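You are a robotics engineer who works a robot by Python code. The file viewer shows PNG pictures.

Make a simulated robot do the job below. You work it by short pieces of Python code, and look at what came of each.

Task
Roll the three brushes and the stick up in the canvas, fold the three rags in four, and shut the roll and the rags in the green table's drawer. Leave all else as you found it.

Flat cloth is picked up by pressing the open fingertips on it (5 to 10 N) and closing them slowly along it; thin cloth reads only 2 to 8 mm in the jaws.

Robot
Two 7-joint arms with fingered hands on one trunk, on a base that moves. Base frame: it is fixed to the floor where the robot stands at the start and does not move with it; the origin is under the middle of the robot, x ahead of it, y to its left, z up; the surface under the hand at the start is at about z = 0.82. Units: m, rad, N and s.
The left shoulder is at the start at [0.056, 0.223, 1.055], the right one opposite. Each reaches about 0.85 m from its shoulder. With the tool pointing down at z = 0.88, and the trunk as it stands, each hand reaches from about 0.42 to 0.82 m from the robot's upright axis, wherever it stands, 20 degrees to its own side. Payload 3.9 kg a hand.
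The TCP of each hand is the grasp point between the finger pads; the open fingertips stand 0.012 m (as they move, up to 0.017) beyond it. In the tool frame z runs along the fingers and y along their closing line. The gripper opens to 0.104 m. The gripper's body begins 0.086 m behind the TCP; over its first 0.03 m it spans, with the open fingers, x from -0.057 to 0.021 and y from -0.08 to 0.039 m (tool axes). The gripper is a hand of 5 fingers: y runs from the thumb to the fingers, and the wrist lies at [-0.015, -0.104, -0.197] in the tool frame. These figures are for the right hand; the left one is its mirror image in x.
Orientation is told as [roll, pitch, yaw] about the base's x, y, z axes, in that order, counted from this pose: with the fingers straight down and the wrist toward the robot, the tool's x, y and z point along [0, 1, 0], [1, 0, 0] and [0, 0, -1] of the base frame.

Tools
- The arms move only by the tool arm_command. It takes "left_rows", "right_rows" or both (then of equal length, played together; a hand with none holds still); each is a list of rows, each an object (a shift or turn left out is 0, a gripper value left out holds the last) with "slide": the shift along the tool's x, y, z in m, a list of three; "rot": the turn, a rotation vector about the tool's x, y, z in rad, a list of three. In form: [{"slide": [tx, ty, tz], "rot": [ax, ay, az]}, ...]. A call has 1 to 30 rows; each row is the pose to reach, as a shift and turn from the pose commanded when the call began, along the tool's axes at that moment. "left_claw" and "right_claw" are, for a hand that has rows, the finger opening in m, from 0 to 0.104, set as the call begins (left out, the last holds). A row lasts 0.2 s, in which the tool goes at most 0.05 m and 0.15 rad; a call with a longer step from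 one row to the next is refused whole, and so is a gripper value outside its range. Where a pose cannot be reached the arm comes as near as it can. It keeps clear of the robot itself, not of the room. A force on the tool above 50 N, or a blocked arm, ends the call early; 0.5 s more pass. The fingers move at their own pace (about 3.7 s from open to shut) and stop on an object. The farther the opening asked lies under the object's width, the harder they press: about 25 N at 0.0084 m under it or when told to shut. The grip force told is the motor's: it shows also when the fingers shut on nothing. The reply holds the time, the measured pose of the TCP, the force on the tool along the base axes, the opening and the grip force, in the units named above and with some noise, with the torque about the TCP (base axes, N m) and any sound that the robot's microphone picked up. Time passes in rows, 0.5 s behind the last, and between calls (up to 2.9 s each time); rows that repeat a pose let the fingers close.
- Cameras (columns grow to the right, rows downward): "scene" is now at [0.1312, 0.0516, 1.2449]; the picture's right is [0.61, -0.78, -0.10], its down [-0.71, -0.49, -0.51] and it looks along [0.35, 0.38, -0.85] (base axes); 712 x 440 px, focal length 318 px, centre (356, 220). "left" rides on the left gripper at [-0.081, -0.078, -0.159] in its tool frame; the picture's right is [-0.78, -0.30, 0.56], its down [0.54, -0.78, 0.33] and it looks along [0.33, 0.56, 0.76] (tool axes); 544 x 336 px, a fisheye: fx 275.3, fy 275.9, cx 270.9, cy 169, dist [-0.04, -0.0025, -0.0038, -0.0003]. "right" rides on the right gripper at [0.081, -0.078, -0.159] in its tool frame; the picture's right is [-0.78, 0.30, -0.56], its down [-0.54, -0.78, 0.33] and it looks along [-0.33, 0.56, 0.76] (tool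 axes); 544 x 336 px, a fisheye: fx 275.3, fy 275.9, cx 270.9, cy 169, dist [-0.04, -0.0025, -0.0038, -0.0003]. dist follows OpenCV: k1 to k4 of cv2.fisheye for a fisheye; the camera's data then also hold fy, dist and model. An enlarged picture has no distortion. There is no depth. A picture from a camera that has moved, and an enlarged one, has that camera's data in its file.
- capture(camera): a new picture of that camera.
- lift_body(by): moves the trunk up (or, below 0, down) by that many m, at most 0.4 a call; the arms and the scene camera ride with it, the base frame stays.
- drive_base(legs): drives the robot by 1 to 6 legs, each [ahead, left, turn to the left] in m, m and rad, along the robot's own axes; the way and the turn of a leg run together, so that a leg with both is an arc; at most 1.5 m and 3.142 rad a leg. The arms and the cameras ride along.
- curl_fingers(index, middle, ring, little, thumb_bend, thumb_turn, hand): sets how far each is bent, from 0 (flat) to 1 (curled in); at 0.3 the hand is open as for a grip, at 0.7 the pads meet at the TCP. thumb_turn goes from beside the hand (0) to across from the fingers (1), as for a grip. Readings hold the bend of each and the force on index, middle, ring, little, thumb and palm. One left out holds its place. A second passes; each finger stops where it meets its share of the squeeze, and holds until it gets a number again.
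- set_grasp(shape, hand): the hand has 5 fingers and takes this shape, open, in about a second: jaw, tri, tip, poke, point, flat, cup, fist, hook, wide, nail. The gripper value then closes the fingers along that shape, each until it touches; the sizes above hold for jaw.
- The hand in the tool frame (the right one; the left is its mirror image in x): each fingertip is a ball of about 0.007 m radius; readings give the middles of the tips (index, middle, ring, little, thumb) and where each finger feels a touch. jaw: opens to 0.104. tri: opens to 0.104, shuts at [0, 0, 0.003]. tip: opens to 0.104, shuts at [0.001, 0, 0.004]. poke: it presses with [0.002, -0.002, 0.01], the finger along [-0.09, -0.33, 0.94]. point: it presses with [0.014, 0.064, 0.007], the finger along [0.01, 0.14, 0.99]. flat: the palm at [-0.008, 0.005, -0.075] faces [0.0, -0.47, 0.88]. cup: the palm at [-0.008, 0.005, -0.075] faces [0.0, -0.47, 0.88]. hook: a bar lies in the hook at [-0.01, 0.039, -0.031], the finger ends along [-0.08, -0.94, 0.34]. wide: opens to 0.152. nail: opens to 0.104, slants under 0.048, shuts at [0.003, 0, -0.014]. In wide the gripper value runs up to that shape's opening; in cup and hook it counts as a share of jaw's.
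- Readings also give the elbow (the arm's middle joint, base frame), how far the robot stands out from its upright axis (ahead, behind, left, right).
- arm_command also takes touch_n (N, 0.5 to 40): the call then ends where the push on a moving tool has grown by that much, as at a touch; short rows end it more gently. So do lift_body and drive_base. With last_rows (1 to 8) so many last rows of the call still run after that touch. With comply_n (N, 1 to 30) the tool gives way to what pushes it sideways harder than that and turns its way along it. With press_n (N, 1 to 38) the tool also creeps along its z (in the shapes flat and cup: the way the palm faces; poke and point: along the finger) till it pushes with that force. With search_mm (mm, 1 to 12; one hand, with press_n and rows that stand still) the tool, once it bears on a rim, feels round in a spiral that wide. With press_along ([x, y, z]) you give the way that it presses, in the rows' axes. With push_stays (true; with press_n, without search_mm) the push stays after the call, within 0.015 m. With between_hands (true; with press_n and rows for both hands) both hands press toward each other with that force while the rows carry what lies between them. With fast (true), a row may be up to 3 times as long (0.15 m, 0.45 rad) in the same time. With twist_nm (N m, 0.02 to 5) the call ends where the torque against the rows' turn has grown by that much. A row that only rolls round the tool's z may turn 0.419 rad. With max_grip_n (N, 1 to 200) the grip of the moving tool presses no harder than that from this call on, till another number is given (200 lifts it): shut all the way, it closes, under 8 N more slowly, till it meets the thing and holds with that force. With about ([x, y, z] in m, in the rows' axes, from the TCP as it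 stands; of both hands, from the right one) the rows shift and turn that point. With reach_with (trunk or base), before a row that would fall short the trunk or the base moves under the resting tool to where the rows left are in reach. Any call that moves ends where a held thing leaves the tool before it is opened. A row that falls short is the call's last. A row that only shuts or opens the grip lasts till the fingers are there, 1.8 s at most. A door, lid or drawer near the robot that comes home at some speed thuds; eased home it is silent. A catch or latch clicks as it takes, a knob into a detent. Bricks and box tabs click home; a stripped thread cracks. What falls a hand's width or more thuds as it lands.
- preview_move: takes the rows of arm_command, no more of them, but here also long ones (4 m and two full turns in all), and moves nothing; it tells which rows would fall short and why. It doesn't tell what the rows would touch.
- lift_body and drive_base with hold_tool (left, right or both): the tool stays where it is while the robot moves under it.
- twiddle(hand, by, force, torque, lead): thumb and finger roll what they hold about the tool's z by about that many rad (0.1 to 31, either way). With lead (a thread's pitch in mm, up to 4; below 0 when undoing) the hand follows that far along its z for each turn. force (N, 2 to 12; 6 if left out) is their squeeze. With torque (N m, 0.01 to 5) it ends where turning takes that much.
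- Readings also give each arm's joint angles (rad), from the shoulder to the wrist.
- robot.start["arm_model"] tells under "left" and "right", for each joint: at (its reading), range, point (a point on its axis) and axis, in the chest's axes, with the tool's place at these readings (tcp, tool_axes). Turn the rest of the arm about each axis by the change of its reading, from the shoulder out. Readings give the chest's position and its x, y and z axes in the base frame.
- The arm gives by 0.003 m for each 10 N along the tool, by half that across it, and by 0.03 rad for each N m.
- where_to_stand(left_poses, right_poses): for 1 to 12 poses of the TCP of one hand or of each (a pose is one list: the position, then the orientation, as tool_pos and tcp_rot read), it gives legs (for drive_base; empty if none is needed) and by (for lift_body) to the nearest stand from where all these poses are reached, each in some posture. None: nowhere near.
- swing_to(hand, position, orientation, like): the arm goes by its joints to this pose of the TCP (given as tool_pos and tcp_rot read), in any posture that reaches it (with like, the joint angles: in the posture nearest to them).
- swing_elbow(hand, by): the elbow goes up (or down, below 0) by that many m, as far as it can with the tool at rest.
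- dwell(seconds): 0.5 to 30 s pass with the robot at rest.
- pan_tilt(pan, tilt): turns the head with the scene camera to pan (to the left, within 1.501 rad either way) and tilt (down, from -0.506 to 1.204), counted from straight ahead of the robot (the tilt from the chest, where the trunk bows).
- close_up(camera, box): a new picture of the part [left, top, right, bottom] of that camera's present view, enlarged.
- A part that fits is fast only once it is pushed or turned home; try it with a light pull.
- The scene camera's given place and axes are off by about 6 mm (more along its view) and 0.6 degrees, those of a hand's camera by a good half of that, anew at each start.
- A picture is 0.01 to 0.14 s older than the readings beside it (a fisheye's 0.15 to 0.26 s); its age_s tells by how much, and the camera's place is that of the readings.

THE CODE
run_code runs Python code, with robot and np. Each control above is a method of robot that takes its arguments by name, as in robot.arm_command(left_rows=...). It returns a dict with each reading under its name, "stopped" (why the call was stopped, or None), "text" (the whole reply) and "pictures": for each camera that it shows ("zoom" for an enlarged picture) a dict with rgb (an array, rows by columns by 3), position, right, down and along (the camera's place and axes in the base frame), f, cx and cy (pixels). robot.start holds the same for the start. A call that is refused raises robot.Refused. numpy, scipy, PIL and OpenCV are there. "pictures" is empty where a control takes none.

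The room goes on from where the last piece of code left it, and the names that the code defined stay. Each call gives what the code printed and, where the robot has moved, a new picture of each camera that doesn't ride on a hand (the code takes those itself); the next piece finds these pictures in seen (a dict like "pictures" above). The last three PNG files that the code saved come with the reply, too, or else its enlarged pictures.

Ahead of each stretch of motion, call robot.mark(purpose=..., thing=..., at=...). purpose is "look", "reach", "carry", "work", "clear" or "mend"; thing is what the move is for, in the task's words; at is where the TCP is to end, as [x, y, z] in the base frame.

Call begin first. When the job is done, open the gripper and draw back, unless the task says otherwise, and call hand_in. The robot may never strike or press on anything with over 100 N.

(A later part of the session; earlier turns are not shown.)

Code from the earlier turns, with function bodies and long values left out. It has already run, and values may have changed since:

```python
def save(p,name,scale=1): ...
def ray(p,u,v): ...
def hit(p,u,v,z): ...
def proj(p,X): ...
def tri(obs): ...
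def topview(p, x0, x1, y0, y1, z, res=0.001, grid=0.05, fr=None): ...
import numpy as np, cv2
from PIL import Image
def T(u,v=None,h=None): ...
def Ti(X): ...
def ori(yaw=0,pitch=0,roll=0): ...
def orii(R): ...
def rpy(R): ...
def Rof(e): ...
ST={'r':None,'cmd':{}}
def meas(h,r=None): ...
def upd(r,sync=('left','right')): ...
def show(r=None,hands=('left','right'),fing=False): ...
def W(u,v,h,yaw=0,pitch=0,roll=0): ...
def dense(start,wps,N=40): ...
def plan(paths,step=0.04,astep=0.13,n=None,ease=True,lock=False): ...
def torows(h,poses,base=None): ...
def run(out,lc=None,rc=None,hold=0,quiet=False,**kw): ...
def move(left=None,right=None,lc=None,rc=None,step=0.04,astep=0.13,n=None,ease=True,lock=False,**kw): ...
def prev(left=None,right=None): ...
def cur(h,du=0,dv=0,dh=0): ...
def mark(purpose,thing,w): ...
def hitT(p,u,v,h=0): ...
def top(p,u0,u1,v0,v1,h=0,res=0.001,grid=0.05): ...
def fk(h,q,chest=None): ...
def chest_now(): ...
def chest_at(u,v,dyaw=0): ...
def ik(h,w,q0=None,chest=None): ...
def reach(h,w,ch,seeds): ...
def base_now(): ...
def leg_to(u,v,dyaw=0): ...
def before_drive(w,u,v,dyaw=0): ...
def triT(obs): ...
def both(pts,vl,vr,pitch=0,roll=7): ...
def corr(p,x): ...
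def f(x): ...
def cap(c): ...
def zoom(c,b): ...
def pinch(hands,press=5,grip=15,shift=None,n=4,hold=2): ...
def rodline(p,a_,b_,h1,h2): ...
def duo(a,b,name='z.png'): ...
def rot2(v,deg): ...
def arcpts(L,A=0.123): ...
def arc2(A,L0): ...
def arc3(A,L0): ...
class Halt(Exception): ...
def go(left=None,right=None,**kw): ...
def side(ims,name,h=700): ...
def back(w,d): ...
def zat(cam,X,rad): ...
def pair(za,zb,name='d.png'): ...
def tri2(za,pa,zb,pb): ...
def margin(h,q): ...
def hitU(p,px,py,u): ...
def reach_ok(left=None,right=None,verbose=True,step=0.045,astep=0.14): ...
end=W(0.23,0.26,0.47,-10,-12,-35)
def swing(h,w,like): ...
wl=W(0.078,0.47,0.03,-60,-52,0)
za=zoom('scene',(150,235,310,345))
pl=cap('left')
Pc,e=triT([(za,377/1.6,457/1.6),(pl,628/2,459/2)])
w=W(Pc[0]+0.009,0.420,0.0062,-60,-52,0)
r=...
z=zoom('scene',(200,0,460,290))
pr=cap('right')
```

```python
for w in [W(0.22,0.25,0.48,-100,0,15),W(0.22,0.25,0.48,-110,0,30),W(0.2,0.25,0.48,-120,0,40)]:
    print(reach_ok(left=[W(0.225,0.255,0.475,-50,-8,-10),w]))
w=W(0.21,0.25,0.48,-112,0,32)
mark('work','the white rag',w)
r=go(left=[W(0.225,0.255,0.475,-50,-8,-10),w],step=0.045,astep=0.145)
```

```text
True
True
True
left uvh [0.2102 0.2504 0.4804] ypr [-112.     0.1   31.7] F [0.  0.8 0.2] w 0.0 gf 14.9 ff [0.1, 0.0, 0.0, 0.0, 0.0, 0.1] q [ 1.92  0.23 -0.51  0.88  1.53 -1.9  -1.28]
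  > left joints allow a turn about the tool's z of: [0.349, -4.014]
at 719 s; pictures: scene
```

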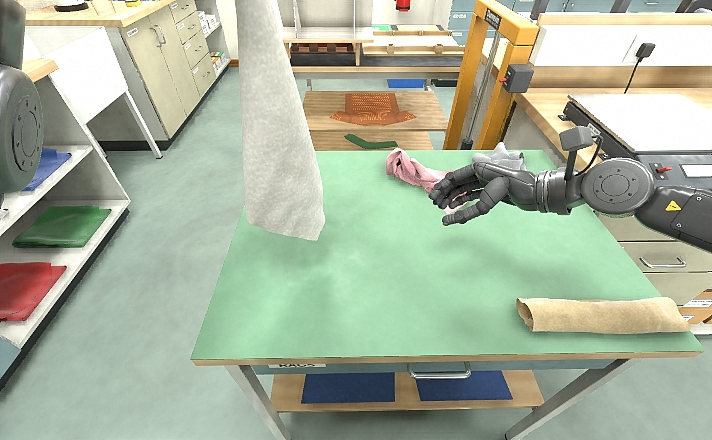

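```python
z=zoom('scene',(200,0,460,290)); save(z,'z.png',2)
pr=cap('right'); save(pr,'r.png',2)
```

```text
at 722 s; pictures: z.png, r.png
```

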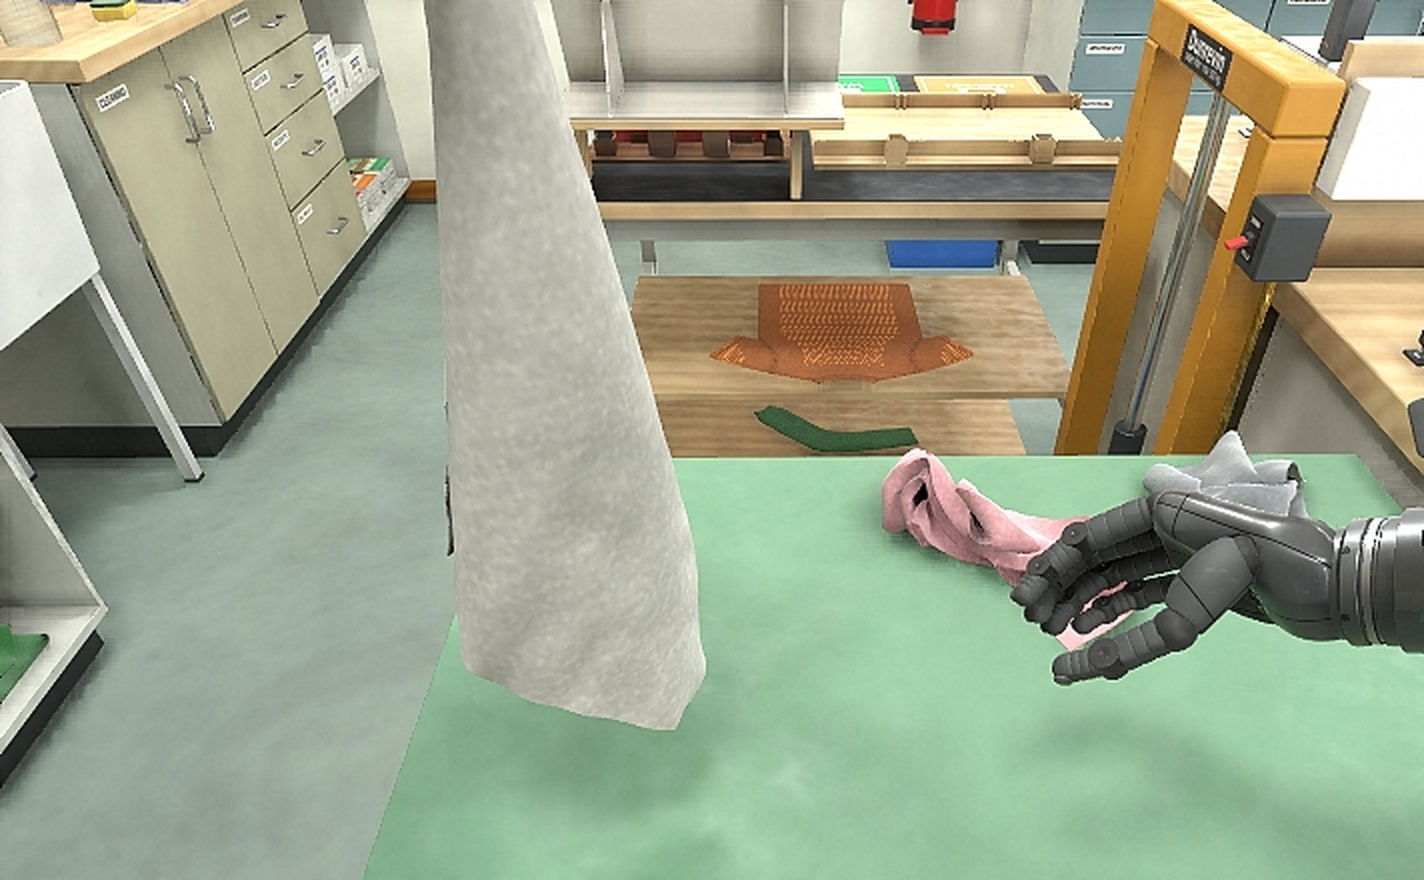

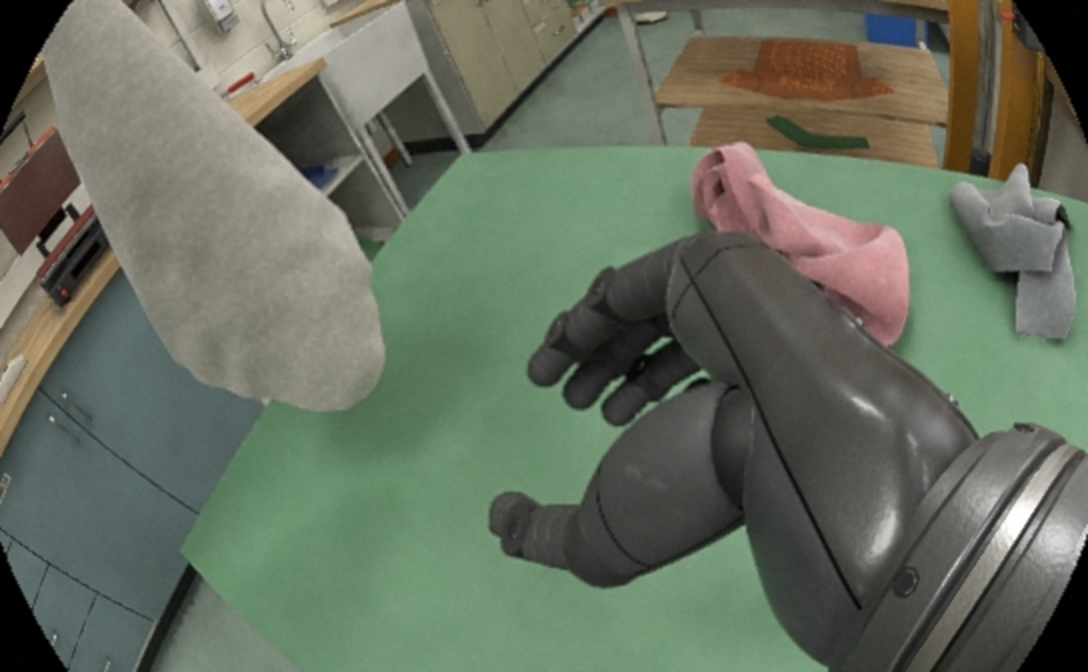

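```python
import inspect
show()
p=cap('scene'); save(p,'a.png',1.5)
pr_=cap('right'); save(pr_,'b.png',1.5)
pl_=cap('left'); save(pl_,'c.png',1.5)
```

```text
left uvh [0.2102 0.2504 0.4804] ypr [-112.     0.1   31.7] F [0.  0.8 0.2] w 0.0 gf 14.9 ff [0.1, 0.0, 0.0, 0.0, 0.0, 0.1] q [ 1.92  0.23 -0.51  0.88  1.53 -1.9  -1.28]
right uvh [ 0.17   -0.0012  0.17  ] ypr [ 8.  -0.1 54.9] F [-0.2 -0.2 -0.3] w 0.0395 gf 0.1 ff [0.1, 0.1, 0.0, 0.0, 0.0, 0.0] q [ 1.6   1.12 -1.64  1.8  -1.02  0.47 -2.65]
  > left joints allow a turn about the tool's z of: [0.349, -4.014]
at 722 s; pictures: a.png, b.png, c.png
```

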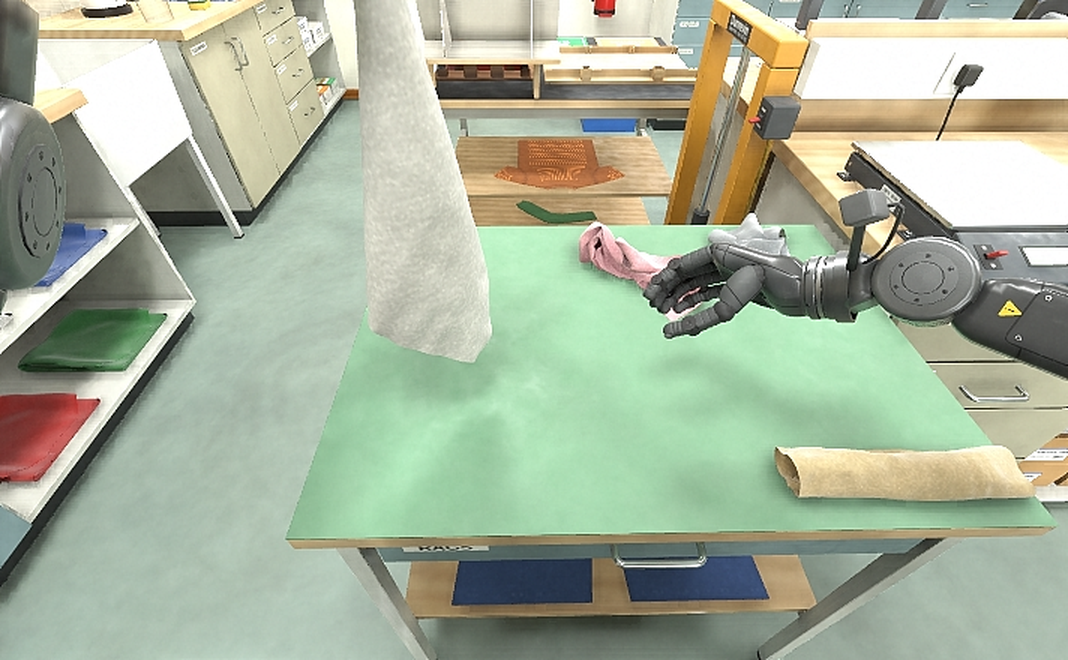

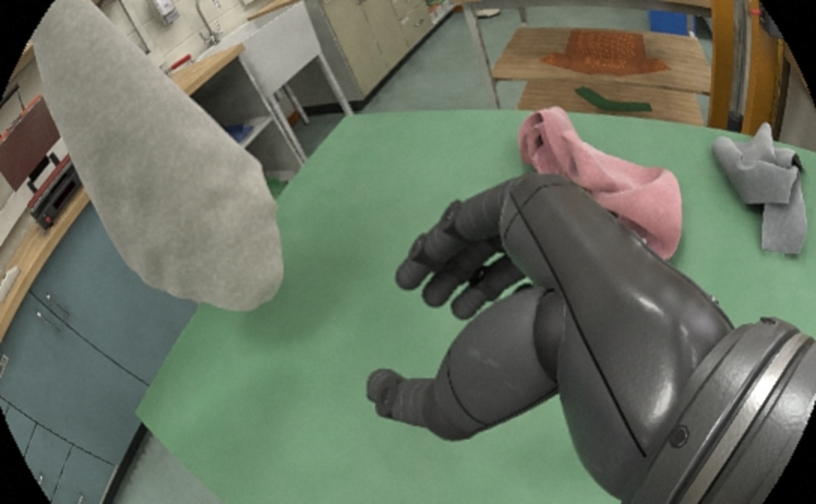

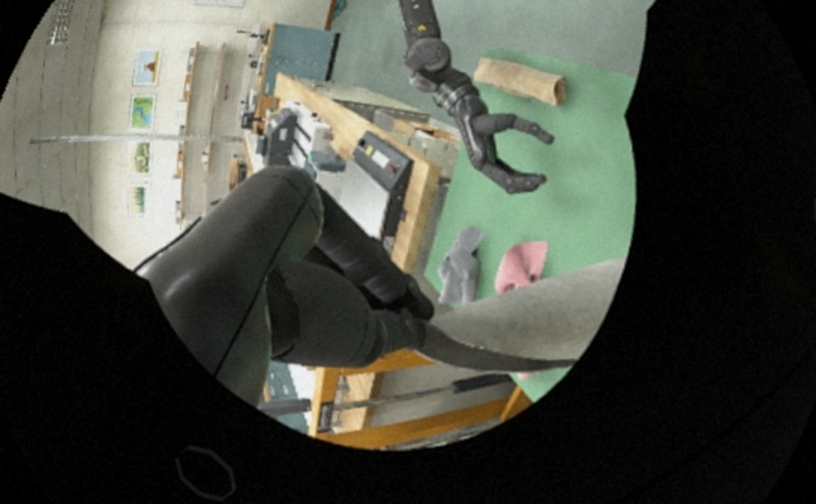

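```python
import types
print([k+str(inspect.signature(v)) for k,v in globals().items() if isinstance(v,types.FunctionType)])
print({k:type(v) for k,v in ST.items()})
print(ST['cmd'])
print(W(0.2,0.2,0.3,10,0,0))
import dis
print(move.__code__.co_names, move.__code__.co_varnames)
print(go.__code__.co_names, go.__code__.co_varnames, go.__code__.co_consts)
```

```text
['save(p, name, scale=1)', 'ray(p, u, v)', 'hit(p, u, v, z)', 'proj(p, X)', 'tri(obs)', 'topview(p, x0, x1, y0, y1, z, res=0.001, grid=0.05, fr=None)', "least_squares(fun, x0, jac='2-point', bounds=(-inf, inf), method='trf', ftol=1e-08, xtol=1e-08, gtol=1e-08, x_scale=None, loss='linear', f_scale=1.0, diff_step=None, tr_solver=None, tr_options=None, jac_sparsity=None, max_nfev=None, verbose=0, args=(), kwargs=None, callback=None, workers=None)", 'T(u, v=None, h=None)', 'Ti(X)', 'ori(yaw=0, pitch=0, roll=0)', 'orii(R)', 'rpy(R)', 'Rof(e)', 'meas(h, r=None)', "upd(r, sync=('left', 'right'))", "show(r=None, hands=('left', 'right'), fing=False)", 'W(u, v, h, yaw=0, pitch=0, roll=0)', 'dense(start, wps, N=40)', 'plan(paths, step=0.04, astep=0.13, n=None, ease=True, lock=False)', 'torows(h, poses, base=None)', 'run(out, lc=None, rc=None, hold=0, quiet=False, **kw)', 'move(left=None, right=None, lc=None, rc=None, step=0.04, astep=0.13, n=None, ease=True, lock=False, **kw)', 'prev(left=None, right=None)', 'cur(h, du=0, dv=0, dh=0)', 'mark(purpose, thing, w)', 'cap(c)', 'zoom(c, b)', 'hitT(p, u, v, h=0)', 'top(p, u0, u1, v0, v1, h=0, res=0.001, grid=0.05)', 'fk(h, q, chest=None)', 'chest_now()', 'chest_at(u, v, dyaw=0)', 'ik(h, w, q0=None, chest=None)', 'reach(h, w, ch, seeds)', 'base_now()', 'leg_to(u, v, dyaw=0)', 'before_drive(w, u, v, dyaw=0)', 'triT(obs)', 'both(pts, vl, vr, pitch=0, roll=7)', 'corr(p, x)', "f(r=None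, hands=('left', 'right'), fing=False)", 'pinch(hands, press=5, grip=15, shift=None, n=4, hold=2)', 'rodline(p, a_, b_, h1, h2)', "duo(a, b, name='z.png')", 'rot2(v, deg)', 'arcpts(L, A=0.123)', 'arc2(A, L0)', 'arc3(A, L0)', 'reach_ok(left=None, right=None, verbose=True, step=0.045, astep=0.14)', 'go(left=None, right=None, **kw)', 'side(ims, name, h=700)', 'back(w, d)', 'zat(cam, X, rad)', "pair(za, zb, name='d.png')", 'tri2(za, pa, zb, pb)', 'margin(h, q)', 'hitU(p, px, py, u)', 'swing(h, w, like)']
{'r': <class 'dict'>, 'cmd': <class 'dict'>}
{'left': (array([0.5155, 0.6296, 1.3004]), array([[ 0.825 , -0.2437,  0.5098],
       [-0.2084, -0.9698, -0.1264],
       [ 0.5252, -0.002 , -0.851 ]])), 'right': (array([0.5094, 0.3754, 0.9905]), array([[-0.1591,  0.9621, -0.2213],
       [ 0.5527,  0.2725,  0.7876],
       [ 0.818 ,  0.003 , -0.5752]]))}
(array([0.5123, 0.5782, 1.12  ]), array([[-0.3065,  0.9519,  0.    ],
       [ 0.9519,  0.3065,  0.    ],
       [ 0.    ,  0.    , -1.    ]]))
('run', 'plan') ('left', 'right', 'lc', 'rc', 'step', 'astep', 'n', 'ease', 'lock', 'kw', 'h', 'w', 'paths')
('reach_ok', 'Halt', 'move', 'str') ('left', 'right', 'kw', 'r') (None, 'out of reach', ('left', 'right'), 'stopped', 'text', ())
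at 722 s; pictures: none, as the robot has not moved
```

```python
for end_ in [(0,-45,15),(25,-45,10),(25,-45,25),(45,-45,0),(10,-55,30)]:
    path=[W(0.22,0.29,0.475,-60,-22,28), W(0.24,0.33,0.465,*end_)]
    print(end_, reach_ok(left=path))
```

```text
(0, -45, 15) True
(25, -45, 10) True
(25, -45, 25) True
(45, -45, 0) True
(10, -55, 30) True
at 722 s; pictures: scene
```

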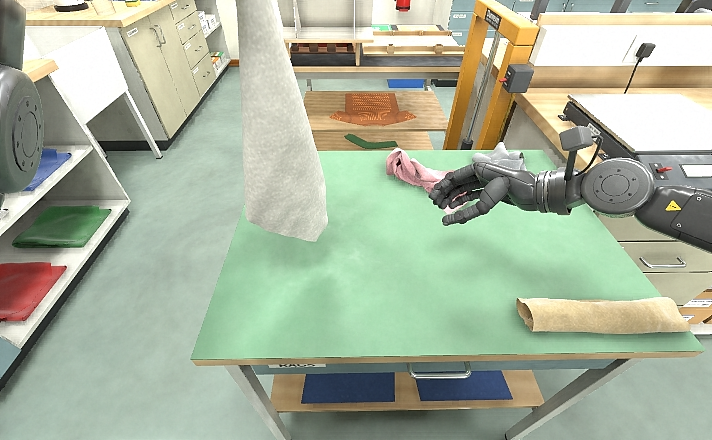

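```python
e_=W(0.24,0.30,0.47,10,-45,20)
mark('work','white rag',e_)
go(left=[W(0.22,0.28,0.475,-60,-22,28), e_], hold=3)
p=cap('scene'); pr_=cap('right'); pl_=cap('left')
save(p,'a.png',1.5); duo(pr_,pl_,'b.png')
```

```text
left uvh [0.2395 0.2999 0.4702] ypr [ 10.4 -45.2  19.6] F [0.1 1.  0.1] w 0.0 gf 15.2 ff [0.0, 0.0, 0.0, 0.0, 0.0, 0.1] q [ 1.72  0.28 -0.93  1.69  0.03 -1.94  0.68]
  > left joints allow a turn about the tool's z of: [2.618, -0.175]
at 728 s; pictures: scene, a.png, b.png
```

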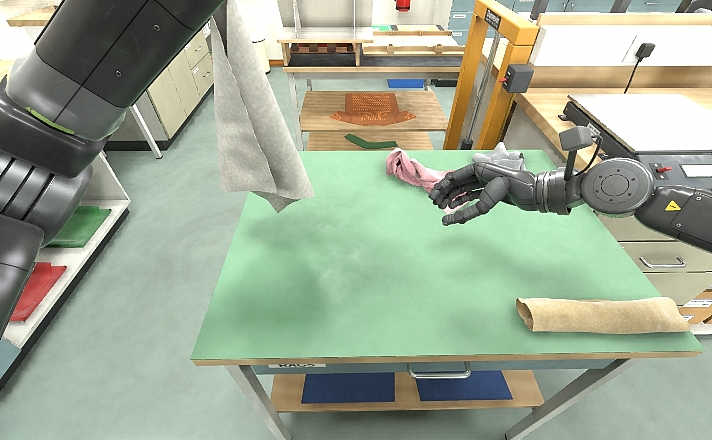

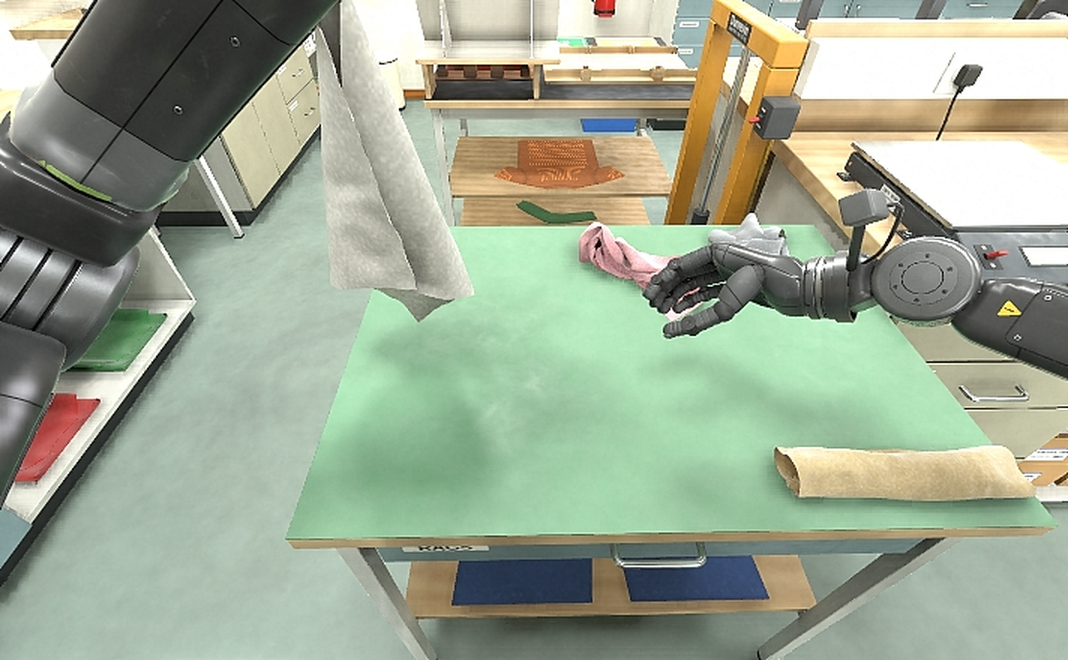

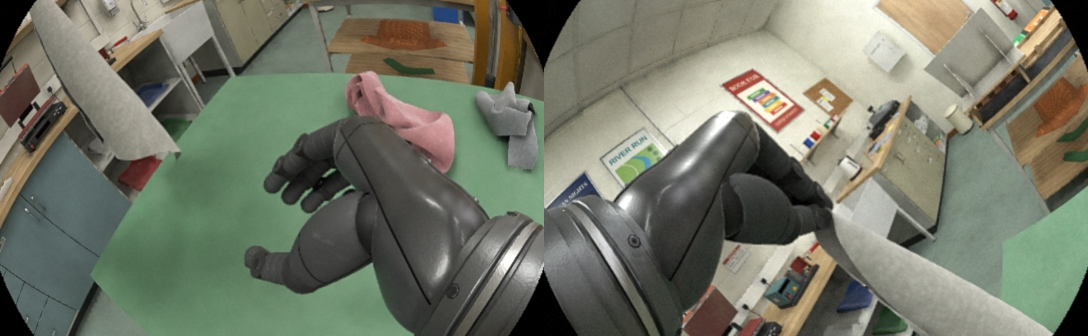

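```python
za=zoom('scene',[190,90,350,230]); zb=zoom('right',[50,70,210,190])
pair(za,zb)
print(za['rgb'].shape, zb['rgb'].shape, Ti(za['position']), Ti(zb['position']))
```

```text
offset 712
(440, 712, 3) (544, 544, 3) [-0.2197  0.1494  0.5168] [ 0.1045 -0.0945  0.3285]
at 729 s; pictures: d.png
```

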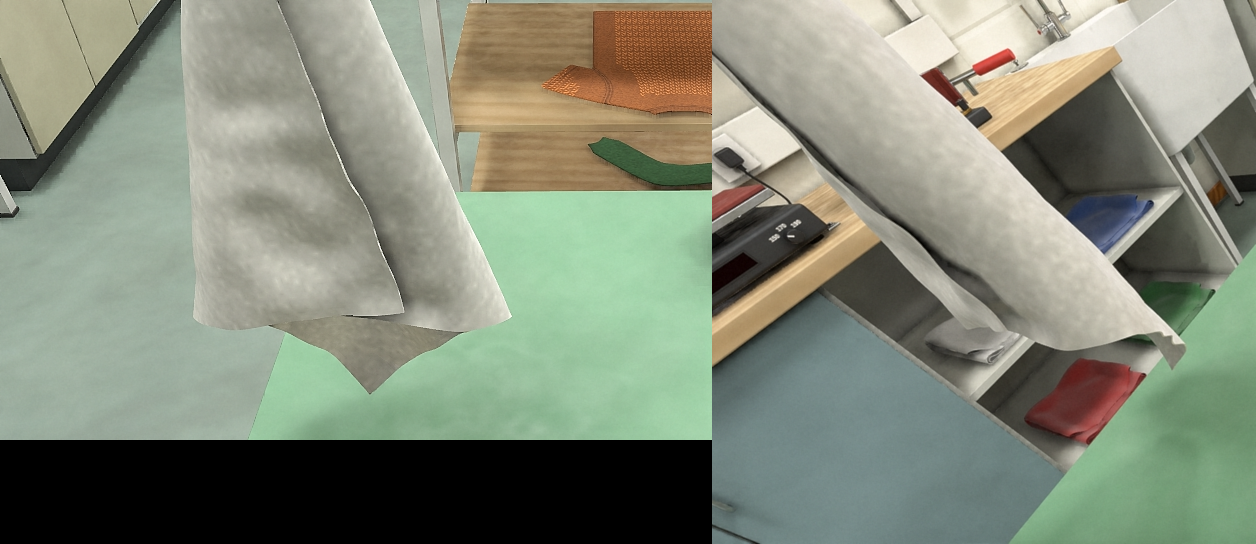

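```python
print('bottom',tri2(za,(370,394),zb,(1174,369)))
for pb in [(1006,331),(970,328),(990,331)]:
    print('wing',pb,tri2(za,(404,313),zb,pb))
print('right fold',tri2(za,(511,317),zb,(1140,335)))
za2=zat('scene',(0.19,0.27,0.16),0.06); zb2=zat('right',(0.19,0.27,0.16),0.07); pair(za2,zb2)
```

```text
bottom (array([0.2845, 0.3117, 0.0482]), [0.0014, 0.0014])
wing (1006, 331) (array([0.1987, 0.2565, 0.1875]), [0.0018, 0.0018])
wing (970, 328) (array([0.1852, 0.253 , 0.2008]), [0.0039, 0.0039])
wing (990, 331) (array([0.1921, 0.2548, 0.1934]), [0.0024, 0.0024])
right fold (array([0.235 , 0.2045, 0.155 ]), [0.0011, 0.0011])
Traceback (most recent call last):
  File "code190", line 6, in <module>
    za2=zat('scene',(0.19,0.27,0.16),0.06); zb2=zat('right',(0.19,0.27,0.16),0.07); pair(za2,zb2)
  File "code124", line 4, in zat
    return zoom(cam,b)
  File "code42", line 21, in zoom
    p=robot.close_up(camera=c,box=[int(round(x)) for x in b])['pictures']['zoom']; return corr(p,XS) if c=='scene' else p
      ~~~~~~~~~~~~~~^^^^^^^^^^^^^^^^^^^^^^^^^^^^^^^^^^^^^^^^^
Refused: the box must be [left, top, right, bottom]
at 729 s; pictures: none, as the robot has not moved
```

```python
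za2=zat('scene',(0.199,0.257,0.20),35); zb2=zat('right',(0.199,0.257,0.20),32); pair(za2,zb2)
```

```text
offset 712
at 729 s; pictures: d.png
```

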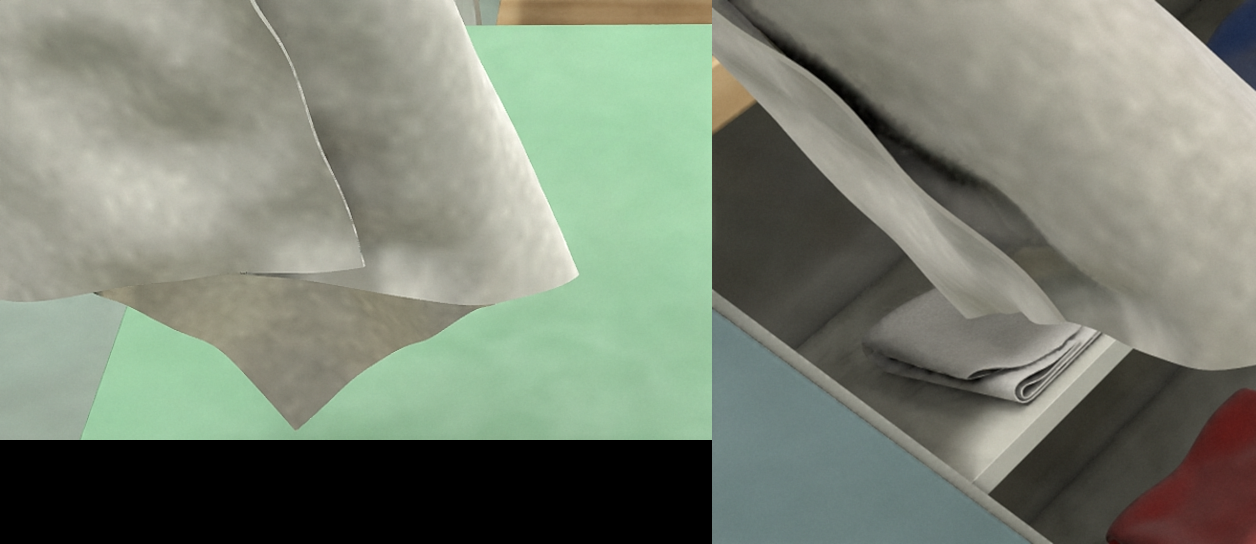

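```python
c_=tri2(za2,(365,266),zb2,(1066,323)); print('corner',c_)
# curve matching by epipolar distance
def best(za,pa,zb,poly):
    poly=np.array(poly,float); pts=[]
    for a,b in zip(poly[:-1],poly[1:]):
        for t in np.linspace(0,1,30): pts.append(a+(b-a)*t)
    rs=[(tri2(za,pa,zb,tuple(p)),p) for p in pts]
    r=min(rs,key=lambda x:x[0][1][0]); return r
hem=[(1066,323),(1030,285),(985,250),(935,203),(890,150),(850,108),(800,68),(740,20)]
for pa in [(352,215),(325,155),(300,85),(255,5)]:
    print('hem',pa,best(za2,pa,zb2,hem))
low=[(1066,323),(1100,333),(1150,355),(1210,371),(1255,366)]
for pa in [(365,290),(420,299),(470,305),(520,295)]:
    print('under wing bottom',pa,best(za2,pa,zb2,low))
print('left end of top wing', tri2(za,(196,320),zb,(970,328)))
```

```text
corner (array([0.1993, 0.2563, 0.1871]), [0.0014, 0.0014])
hem (352, 215) ((array([0.2014, 0.2578, 0.2004]), [0.0001, 0.0001]), array([1025.3448,  281.3793]))
hem (325, 155) ((array([0.202 , 0.2621, 0.2191]), [0.0, 0.0]), array([948.7931, 215.9655]))
hem (300, 85) ((array([0.2053, 0.2659, 0.2377]), [0.0001, 0.0001]), array([878.9655, 138.4138]))
hem (255, 5) ((array([0.2069, 0.2735, 0.2594]), [0.0001, 0.0001]), array([775.1724,  48.1379]))
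under wing bottom (365, 290) ((array([0.2081, 0.2597, 0.17  ]), [0.0, 0.0]), array([1141.3793,  351.2069]))
under wing bottom (420, 299) ((array([0.2092, 0.2453, 0.1659]), [0.0, 0.0]), array([1189.3103,  365.4828]))
under wing bottom (470, 305) ((array([0.2139, 0.2328, 0.161 ]), [0.0008, 0.0008]), array([1245.6897,  367.0345]))
under wing bottom (520, 295) ((array([0.2083, 0.2176, 0.1692]), [0.0008, 0.0008]), array([1242.5862,  367.3793]))
left end of top wing (array([0.2184, 0.3778, 0.1615]), [0.0024, 0.0024])
at 729 s; pictures: none, as the robot has not moved
```

```python
def at_tip(tip, yaw, pitch, roll, off):
    w=W(*tip,yaw,pitch,roll); return (w[0]-w[1]@np.array(off), w[1])
YR=(-25,0,60); off=(0.0,0.022,0.003)
pre=at_tip((0.212,0.232,0.208),*YR,off)
fin=at_tip((0.213,0.277,0.204),*YR,off)
mark('reach','white rag',fin)
go(right=[at_tip((0.195,0.17,0.205),*YR,off),pre], rc=0.03, hold=2)
za2=zat('scene',(0.199,0.257,0.20),45); zb2=zat('right',(0.199,0.257,0.20),70); pair(za2,zb2)
```

```text
right uvh [0.1915 0.2396 0.2095] ypr [-24.8   0.3  60. ] F [-0.5 -0.5 -0.4] w 0.0294 gf 0.2 ff [0.0, 0.1, 0.0, 0.0, 0.1, 0.0] q [ 1.59  0.4  -1.55  1.95 -2.73  1.16 -0.54]
  > right joints allow a turn about the tool's z of: [4.712, -0.175]
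offset 712
at 733 s; pictures: scene, d.png
```

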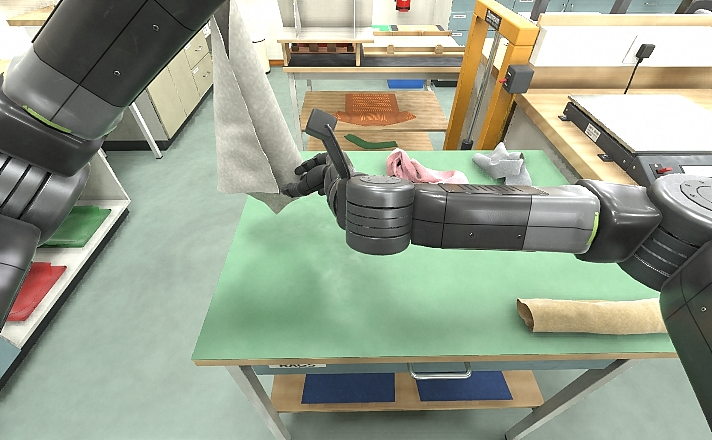

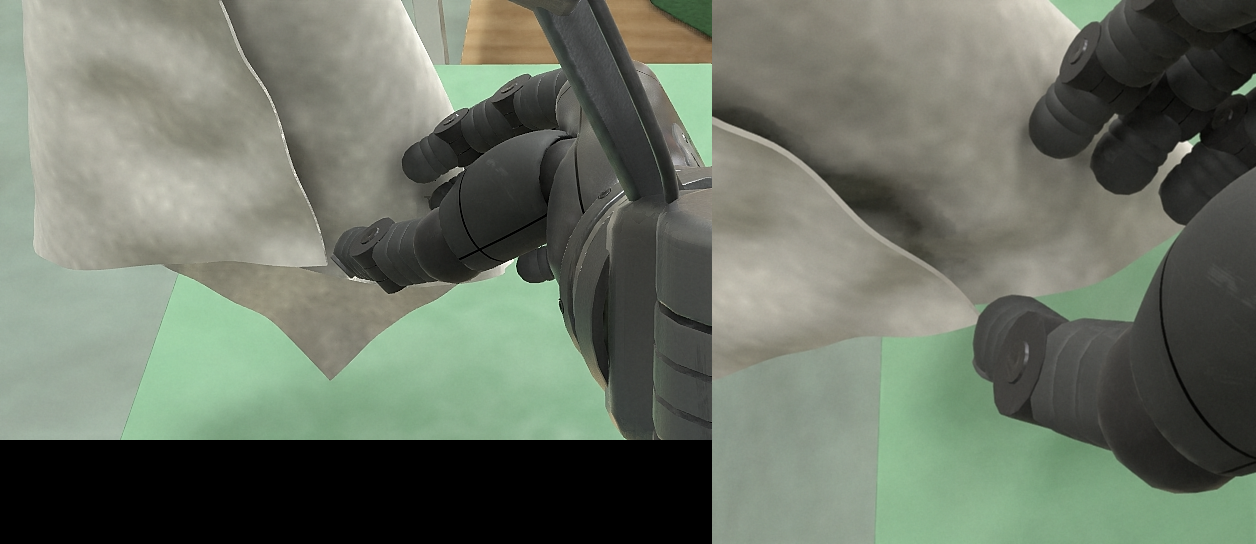

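```python
print('corner',tri2(za2,(327,264),zb2,(980,321)))
hem=[(980,321),(945,280),(900,250),(860,220),(820,180),(785,148),(750,130),(714,116)]
for pa in [(314,220),(295,175),(282,135),(268,90)]:
    print('hem',pa,best(za2,pa,zb2,hem)[0])
print('index tip',tri2(za2,(421,164),zb2,(1058,127)))
r=ST['r']; print([k for k in r.keys()])
w=ST['cmd']['right']; print('index model',Ti(w[0]+w[1]@np.array([0.006,0.022,0.004])))
```

```text
corner (array([0.1893, 0.2664, 0.1888]), [0.0004, 0.0004])
hem (314, 220) (array([0.1933, 0.2686, 0.2038]), [0.0, 0.0])
hem (295, 175) (array([0.1945, 0.2722, 0.221 ]), [0.0, 0.0])
hem (282, 135) (array([0.1963, 0.2742, 0.235 ]), [0.0001, 0.0001])
hem (268, 90) (array([0.1995, 0.2766, 0.2497]), [0.0, 0.0])
index tip (array([0.2167, 0.2356, 0.2099]), [0.0002, 0.0002])
['stopped', 'text', 'time_s', 'left_tool_pos', 'left_tcp_rot', 'left_ft_force', 'left_mean force', 'left_wrist_torque', 'left_grip_width', 'left_finger_force', 'left_shape', 'left_bend', 'left_finger forces', 'left_fingertips', 'left_joint angles', 'left_elbow', 'right_tool_pos', 'right_tcp_rot', 'right_ft_force', 'right_mean force', 'right_wrist_torque', 'right_grip_width', 'right_finger_force', 'right_shape', 'right_bend', 'right_finger forces', 'right_fingertips', 'right_joint angles', 'right_elbow', "right joints allow a turn about the tool's z of", 'trunk travel left (down, up)', 'robot x, y, heading', 'stands out', 'chest position', 'chest axes', 'head pan, tilt', 'pictures']
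index model [0.2142 0.2362 0.2126]
at 733 s; pictures: none, as the robot has not moved
```

```python
fin=at_tip((0.208,0.287,0.204),*YR,off)
go(right=[at_tip((0.210,0.262,0.206),*YR,off),fin], step=0.015, hold=1)
za2=zat('scene',(0.195,0.28,0.20),40); zb2=zat('right',(0.195,0.28,0.20),70); pair(za2,zb2)
```

```text
right uvh [0.1868 0.2932 0.2051] ypr [-25.3  -0.1  60.1] F [-0.4 -0.7 -0.7] w 0.0294 gf 0.1 ff [0.0, 0.0, 0.0, 0.1, 0.0, 0.1] q [ 1.57  0.23 -1.56  1.85 -2.77  1.23 -0.51]
  > right joints allow a turn about the tool's z of: [5.061, -0.175]
offset 712
at 736 s; pictures: scene, d.png
```

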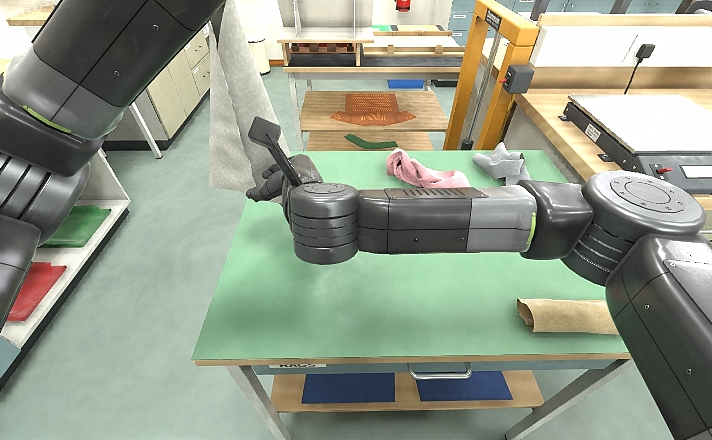

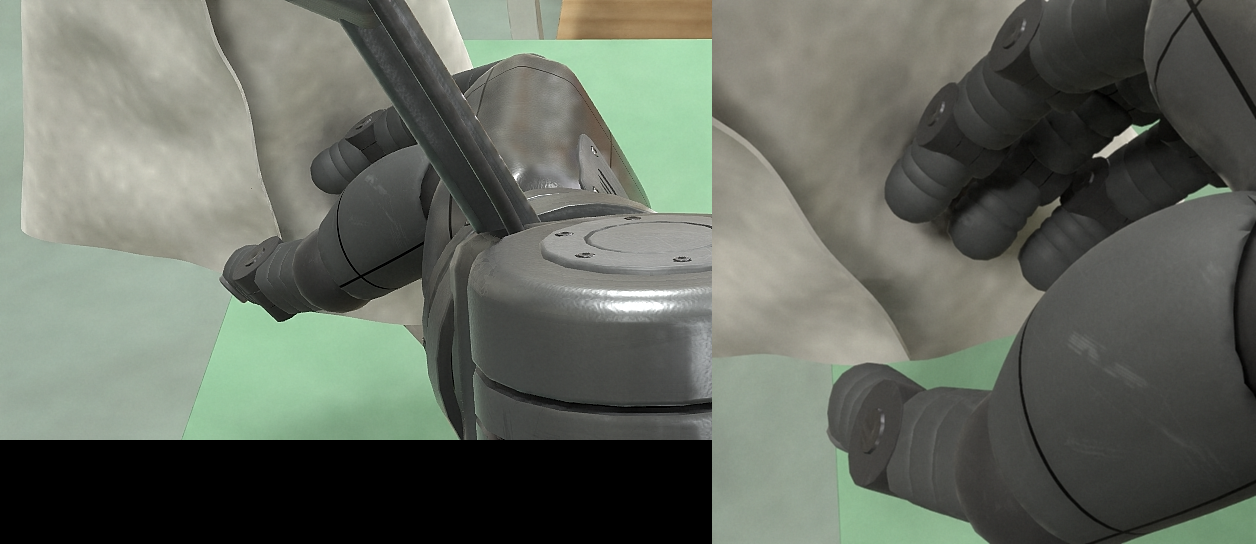

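```python
hem=[(909,359),(890,322),(860,285),(825,245),(795,200),(770,165),(740,135),(714,118)]
for pa in [(276,232),(263,190),(254,140),(245,95),(225,55)]:
    print('hem',pa,best(za2,pa,zb2,hem))
print('index tip',tri2(za2,(333,172),zb2,(915,192)))
print('thumb tip',tri2(za2,(243,273),zb2,(865,405)))
```

```text
hem (276, 232) ((array([0.1915, 0.3032, 0.1985]), [0.0, 0.0]), array([877.5862, 306.6897]))
hem (263, 190) ((array([0.1957, 0.3054, 0.2106]), [0.0, 0.0]), array([840.6897, 262.931 ]))
hem (254, 140) ((array([0.1948, 0.304 , 0.2288]), [0.0, 0.0]), array([804.3103, 213.9655]))
hem (245, 95) ((array([0.1969, 0.304 , 0.2425]), [0.0, 0.0]), array([767.931, 162.931]))
hem (225, 55) ((array([0.1996, 0.3077, 0.2536]), [0.0, 0.0]), array([718.4828, 120.931 ]))
index tip (array([0.2114, 0.2892, 0.2058]), [0.0002, 0.0002])
thumb tip (array([0.1689, 0.3068, 0.2013]), [0.0004, 0.0004])
at 736 s; pictures: none, as the robot has not moved
```

```python
YR=(-33,0,60)
fin=at_tip((0.203,0.308,0.202),*YR,off)
go(right=[fin], step=0.008, hold=2)
za2=zat('scene',(0.195,0.30,0.20),40); zb2=zat('right',(0.195,0.30,0.20),70); pair(za2,zb2)
```

```text
right uvh [0.1836 0.3181 0.2035] ypr [-32.8   0.1  59.9] F [-0.1 -0.8 -0.5] w 0.0294 gf 0.0 ff [0.1, 0.0, 0.0, 0.0, 0.1, 0.0] q [ 1.6   0.08 -1.59  1.77 -2.77  1.41 -0.39]
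  > right joints allow a turn about the tool's z of: [4.014, -0.349]
offset 712
at 739 s; pictures: scene, d.png
```

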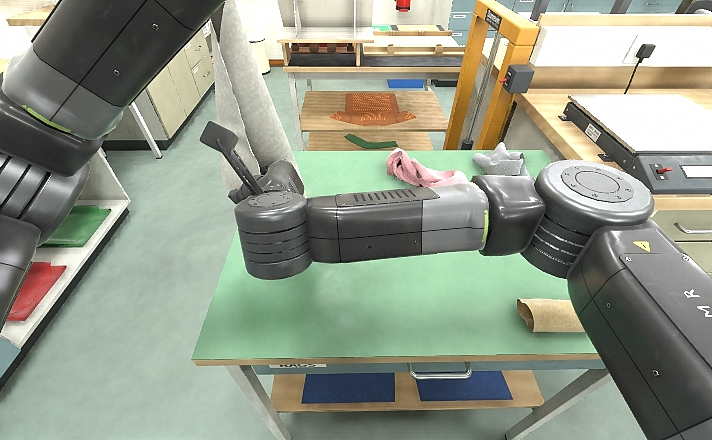

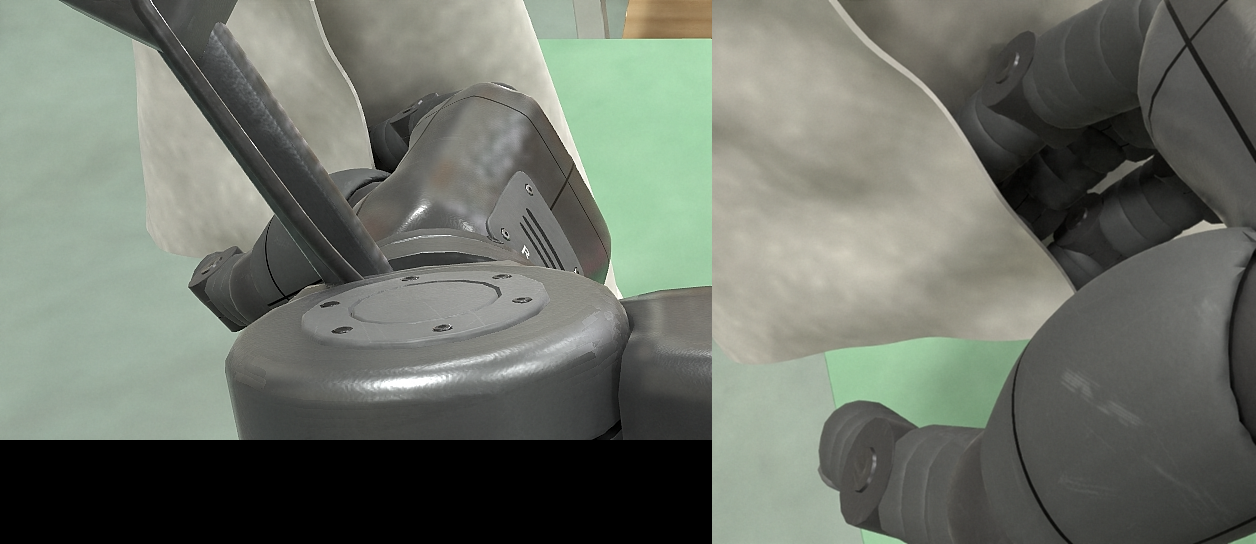

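```python
hem=[(1074,288),(1040,245),(1000,193),(960,137),(920,87),(870,45),(832,2)]
for pa in [(372,165),(364,115),(338,62)]:
    print('hem',pa,best(za2,pa,zb2,hem))
w=ST['cmd']['right']; print('index model',Ti(w[0]+w[1]@np.array([0.006,0.022,0.004])), 'TCP',Ti(w[0]))
for px in [(1074,288),(1025,340),(950,337),(850,347)]:
    print(px,[np.round(hitU(dict(zb2),px[0]-712,px[1],u),3) for u in (0.185,0.19)])
```

```text
hem (372, 165) ((array([0.1883, 0.289 , 0.2245]), [0.0, 0.0]), array([994.4828, 185.2759]))
hem (364, 115) ((array([0.1988, 0.2915, 0.2342]), [0.0001, 0.0001]), array([947.5862, 121.4828]))
hem (338, 62) ((array([0.1965, 0.2945, 0.253 ]), [0.0, 0.0]), array([894.1379,  65.2759]))
index model [0.2056 0.3116 0.2066] TCP [0.1836 0.3181 0.2035]
(1074, 288) [array([0.185, 0.285, 0.191]), array([0.19 , 0.285, 0.184])]
(1025, 340) [array([0.185, 0.299, 0.182]), array([0.19 , 0.3  , 0.174])]
(950, 337) [array([0.185, 0.312, 0.194]), array([0.19 , 0.313, 0.187])]
(850, 347) [array([0.185, 0.329, 0.204]), array([0.19 , 0.331, 0.198])]
at 739 s; pictures: none, as the robot has not moved
```

```python
g=W(0.185,0.310,0.2025,*YR)
move(right=[g], rc=0.0, n=2, hold=5, max_grip_n=15)
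show(hands=['right'],fing=True)
za2=zat('scene',(0.195,0.30,0.20),40); zb2=zat('right',(0.185,0.31,0.20),70); pair(za2,zb2)
```

```text
right uvh [0.1846 0.3098 0.2028] ypr [-32.8   0.2  59.9] F [ 0.2 -0.6 -0.6] w 0.0 gf 14.7 ff [0.0, 0.0, 0.1, 0.0, 0.1, 0.0] q [ 1.6   0.11 -1.59  1.79 -2.78  1.4  -0.39]
  > right joints allow a turn about the tool's z of: [4.189, -0.349]
right uvh [0.1846 0.3098 0.2028] ypr [-32.8   0.2  59.9] F [ 0.2 -0.6 -0.6] w 0.0 gf 14.7 ff [0.0, 0.0, 0.1, 0.0, 0.1, 0.0] q [ 1.6   0.11 -1.59  1.79 -2.78  1.4  -0.39]
  tips [[0.1925, 0.3138, 0.206], [0.1871, 0.3061, 0.1911], [0.1755, 0.2984, 0.1784], [0.1683, 0.2824, 0.1722], [0.1804, 0.3174, 0.2015]] bend [0.68, 0.71, 0.72, 0.72, 0.7, 1.0]
  > right joints allow a turn about the tool's z of: [4.189, -0.349]
offset 712
at 743 s; pictures: scene, d.png
```

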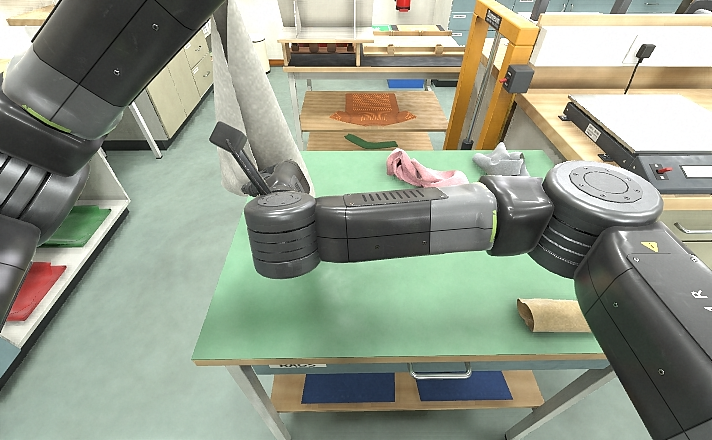

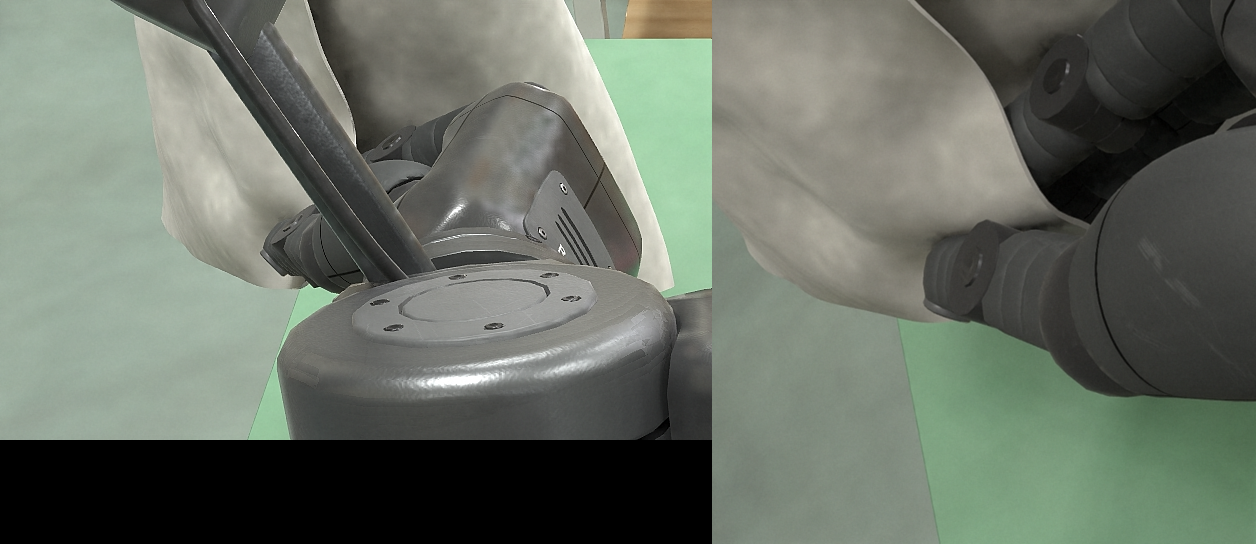

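```python
zl=zat('left',(0.25,0.30,0.44),60); zr=cap('right'); 
side([zl['rgb'],zr['rgb']],'a.png')
print(Ti(zl['position']))
```

```text
[(700, 1.287), (1133, 2.083)]
[0.1228 0.1482 0.4997]
at 743 s; pictures: a.png
```

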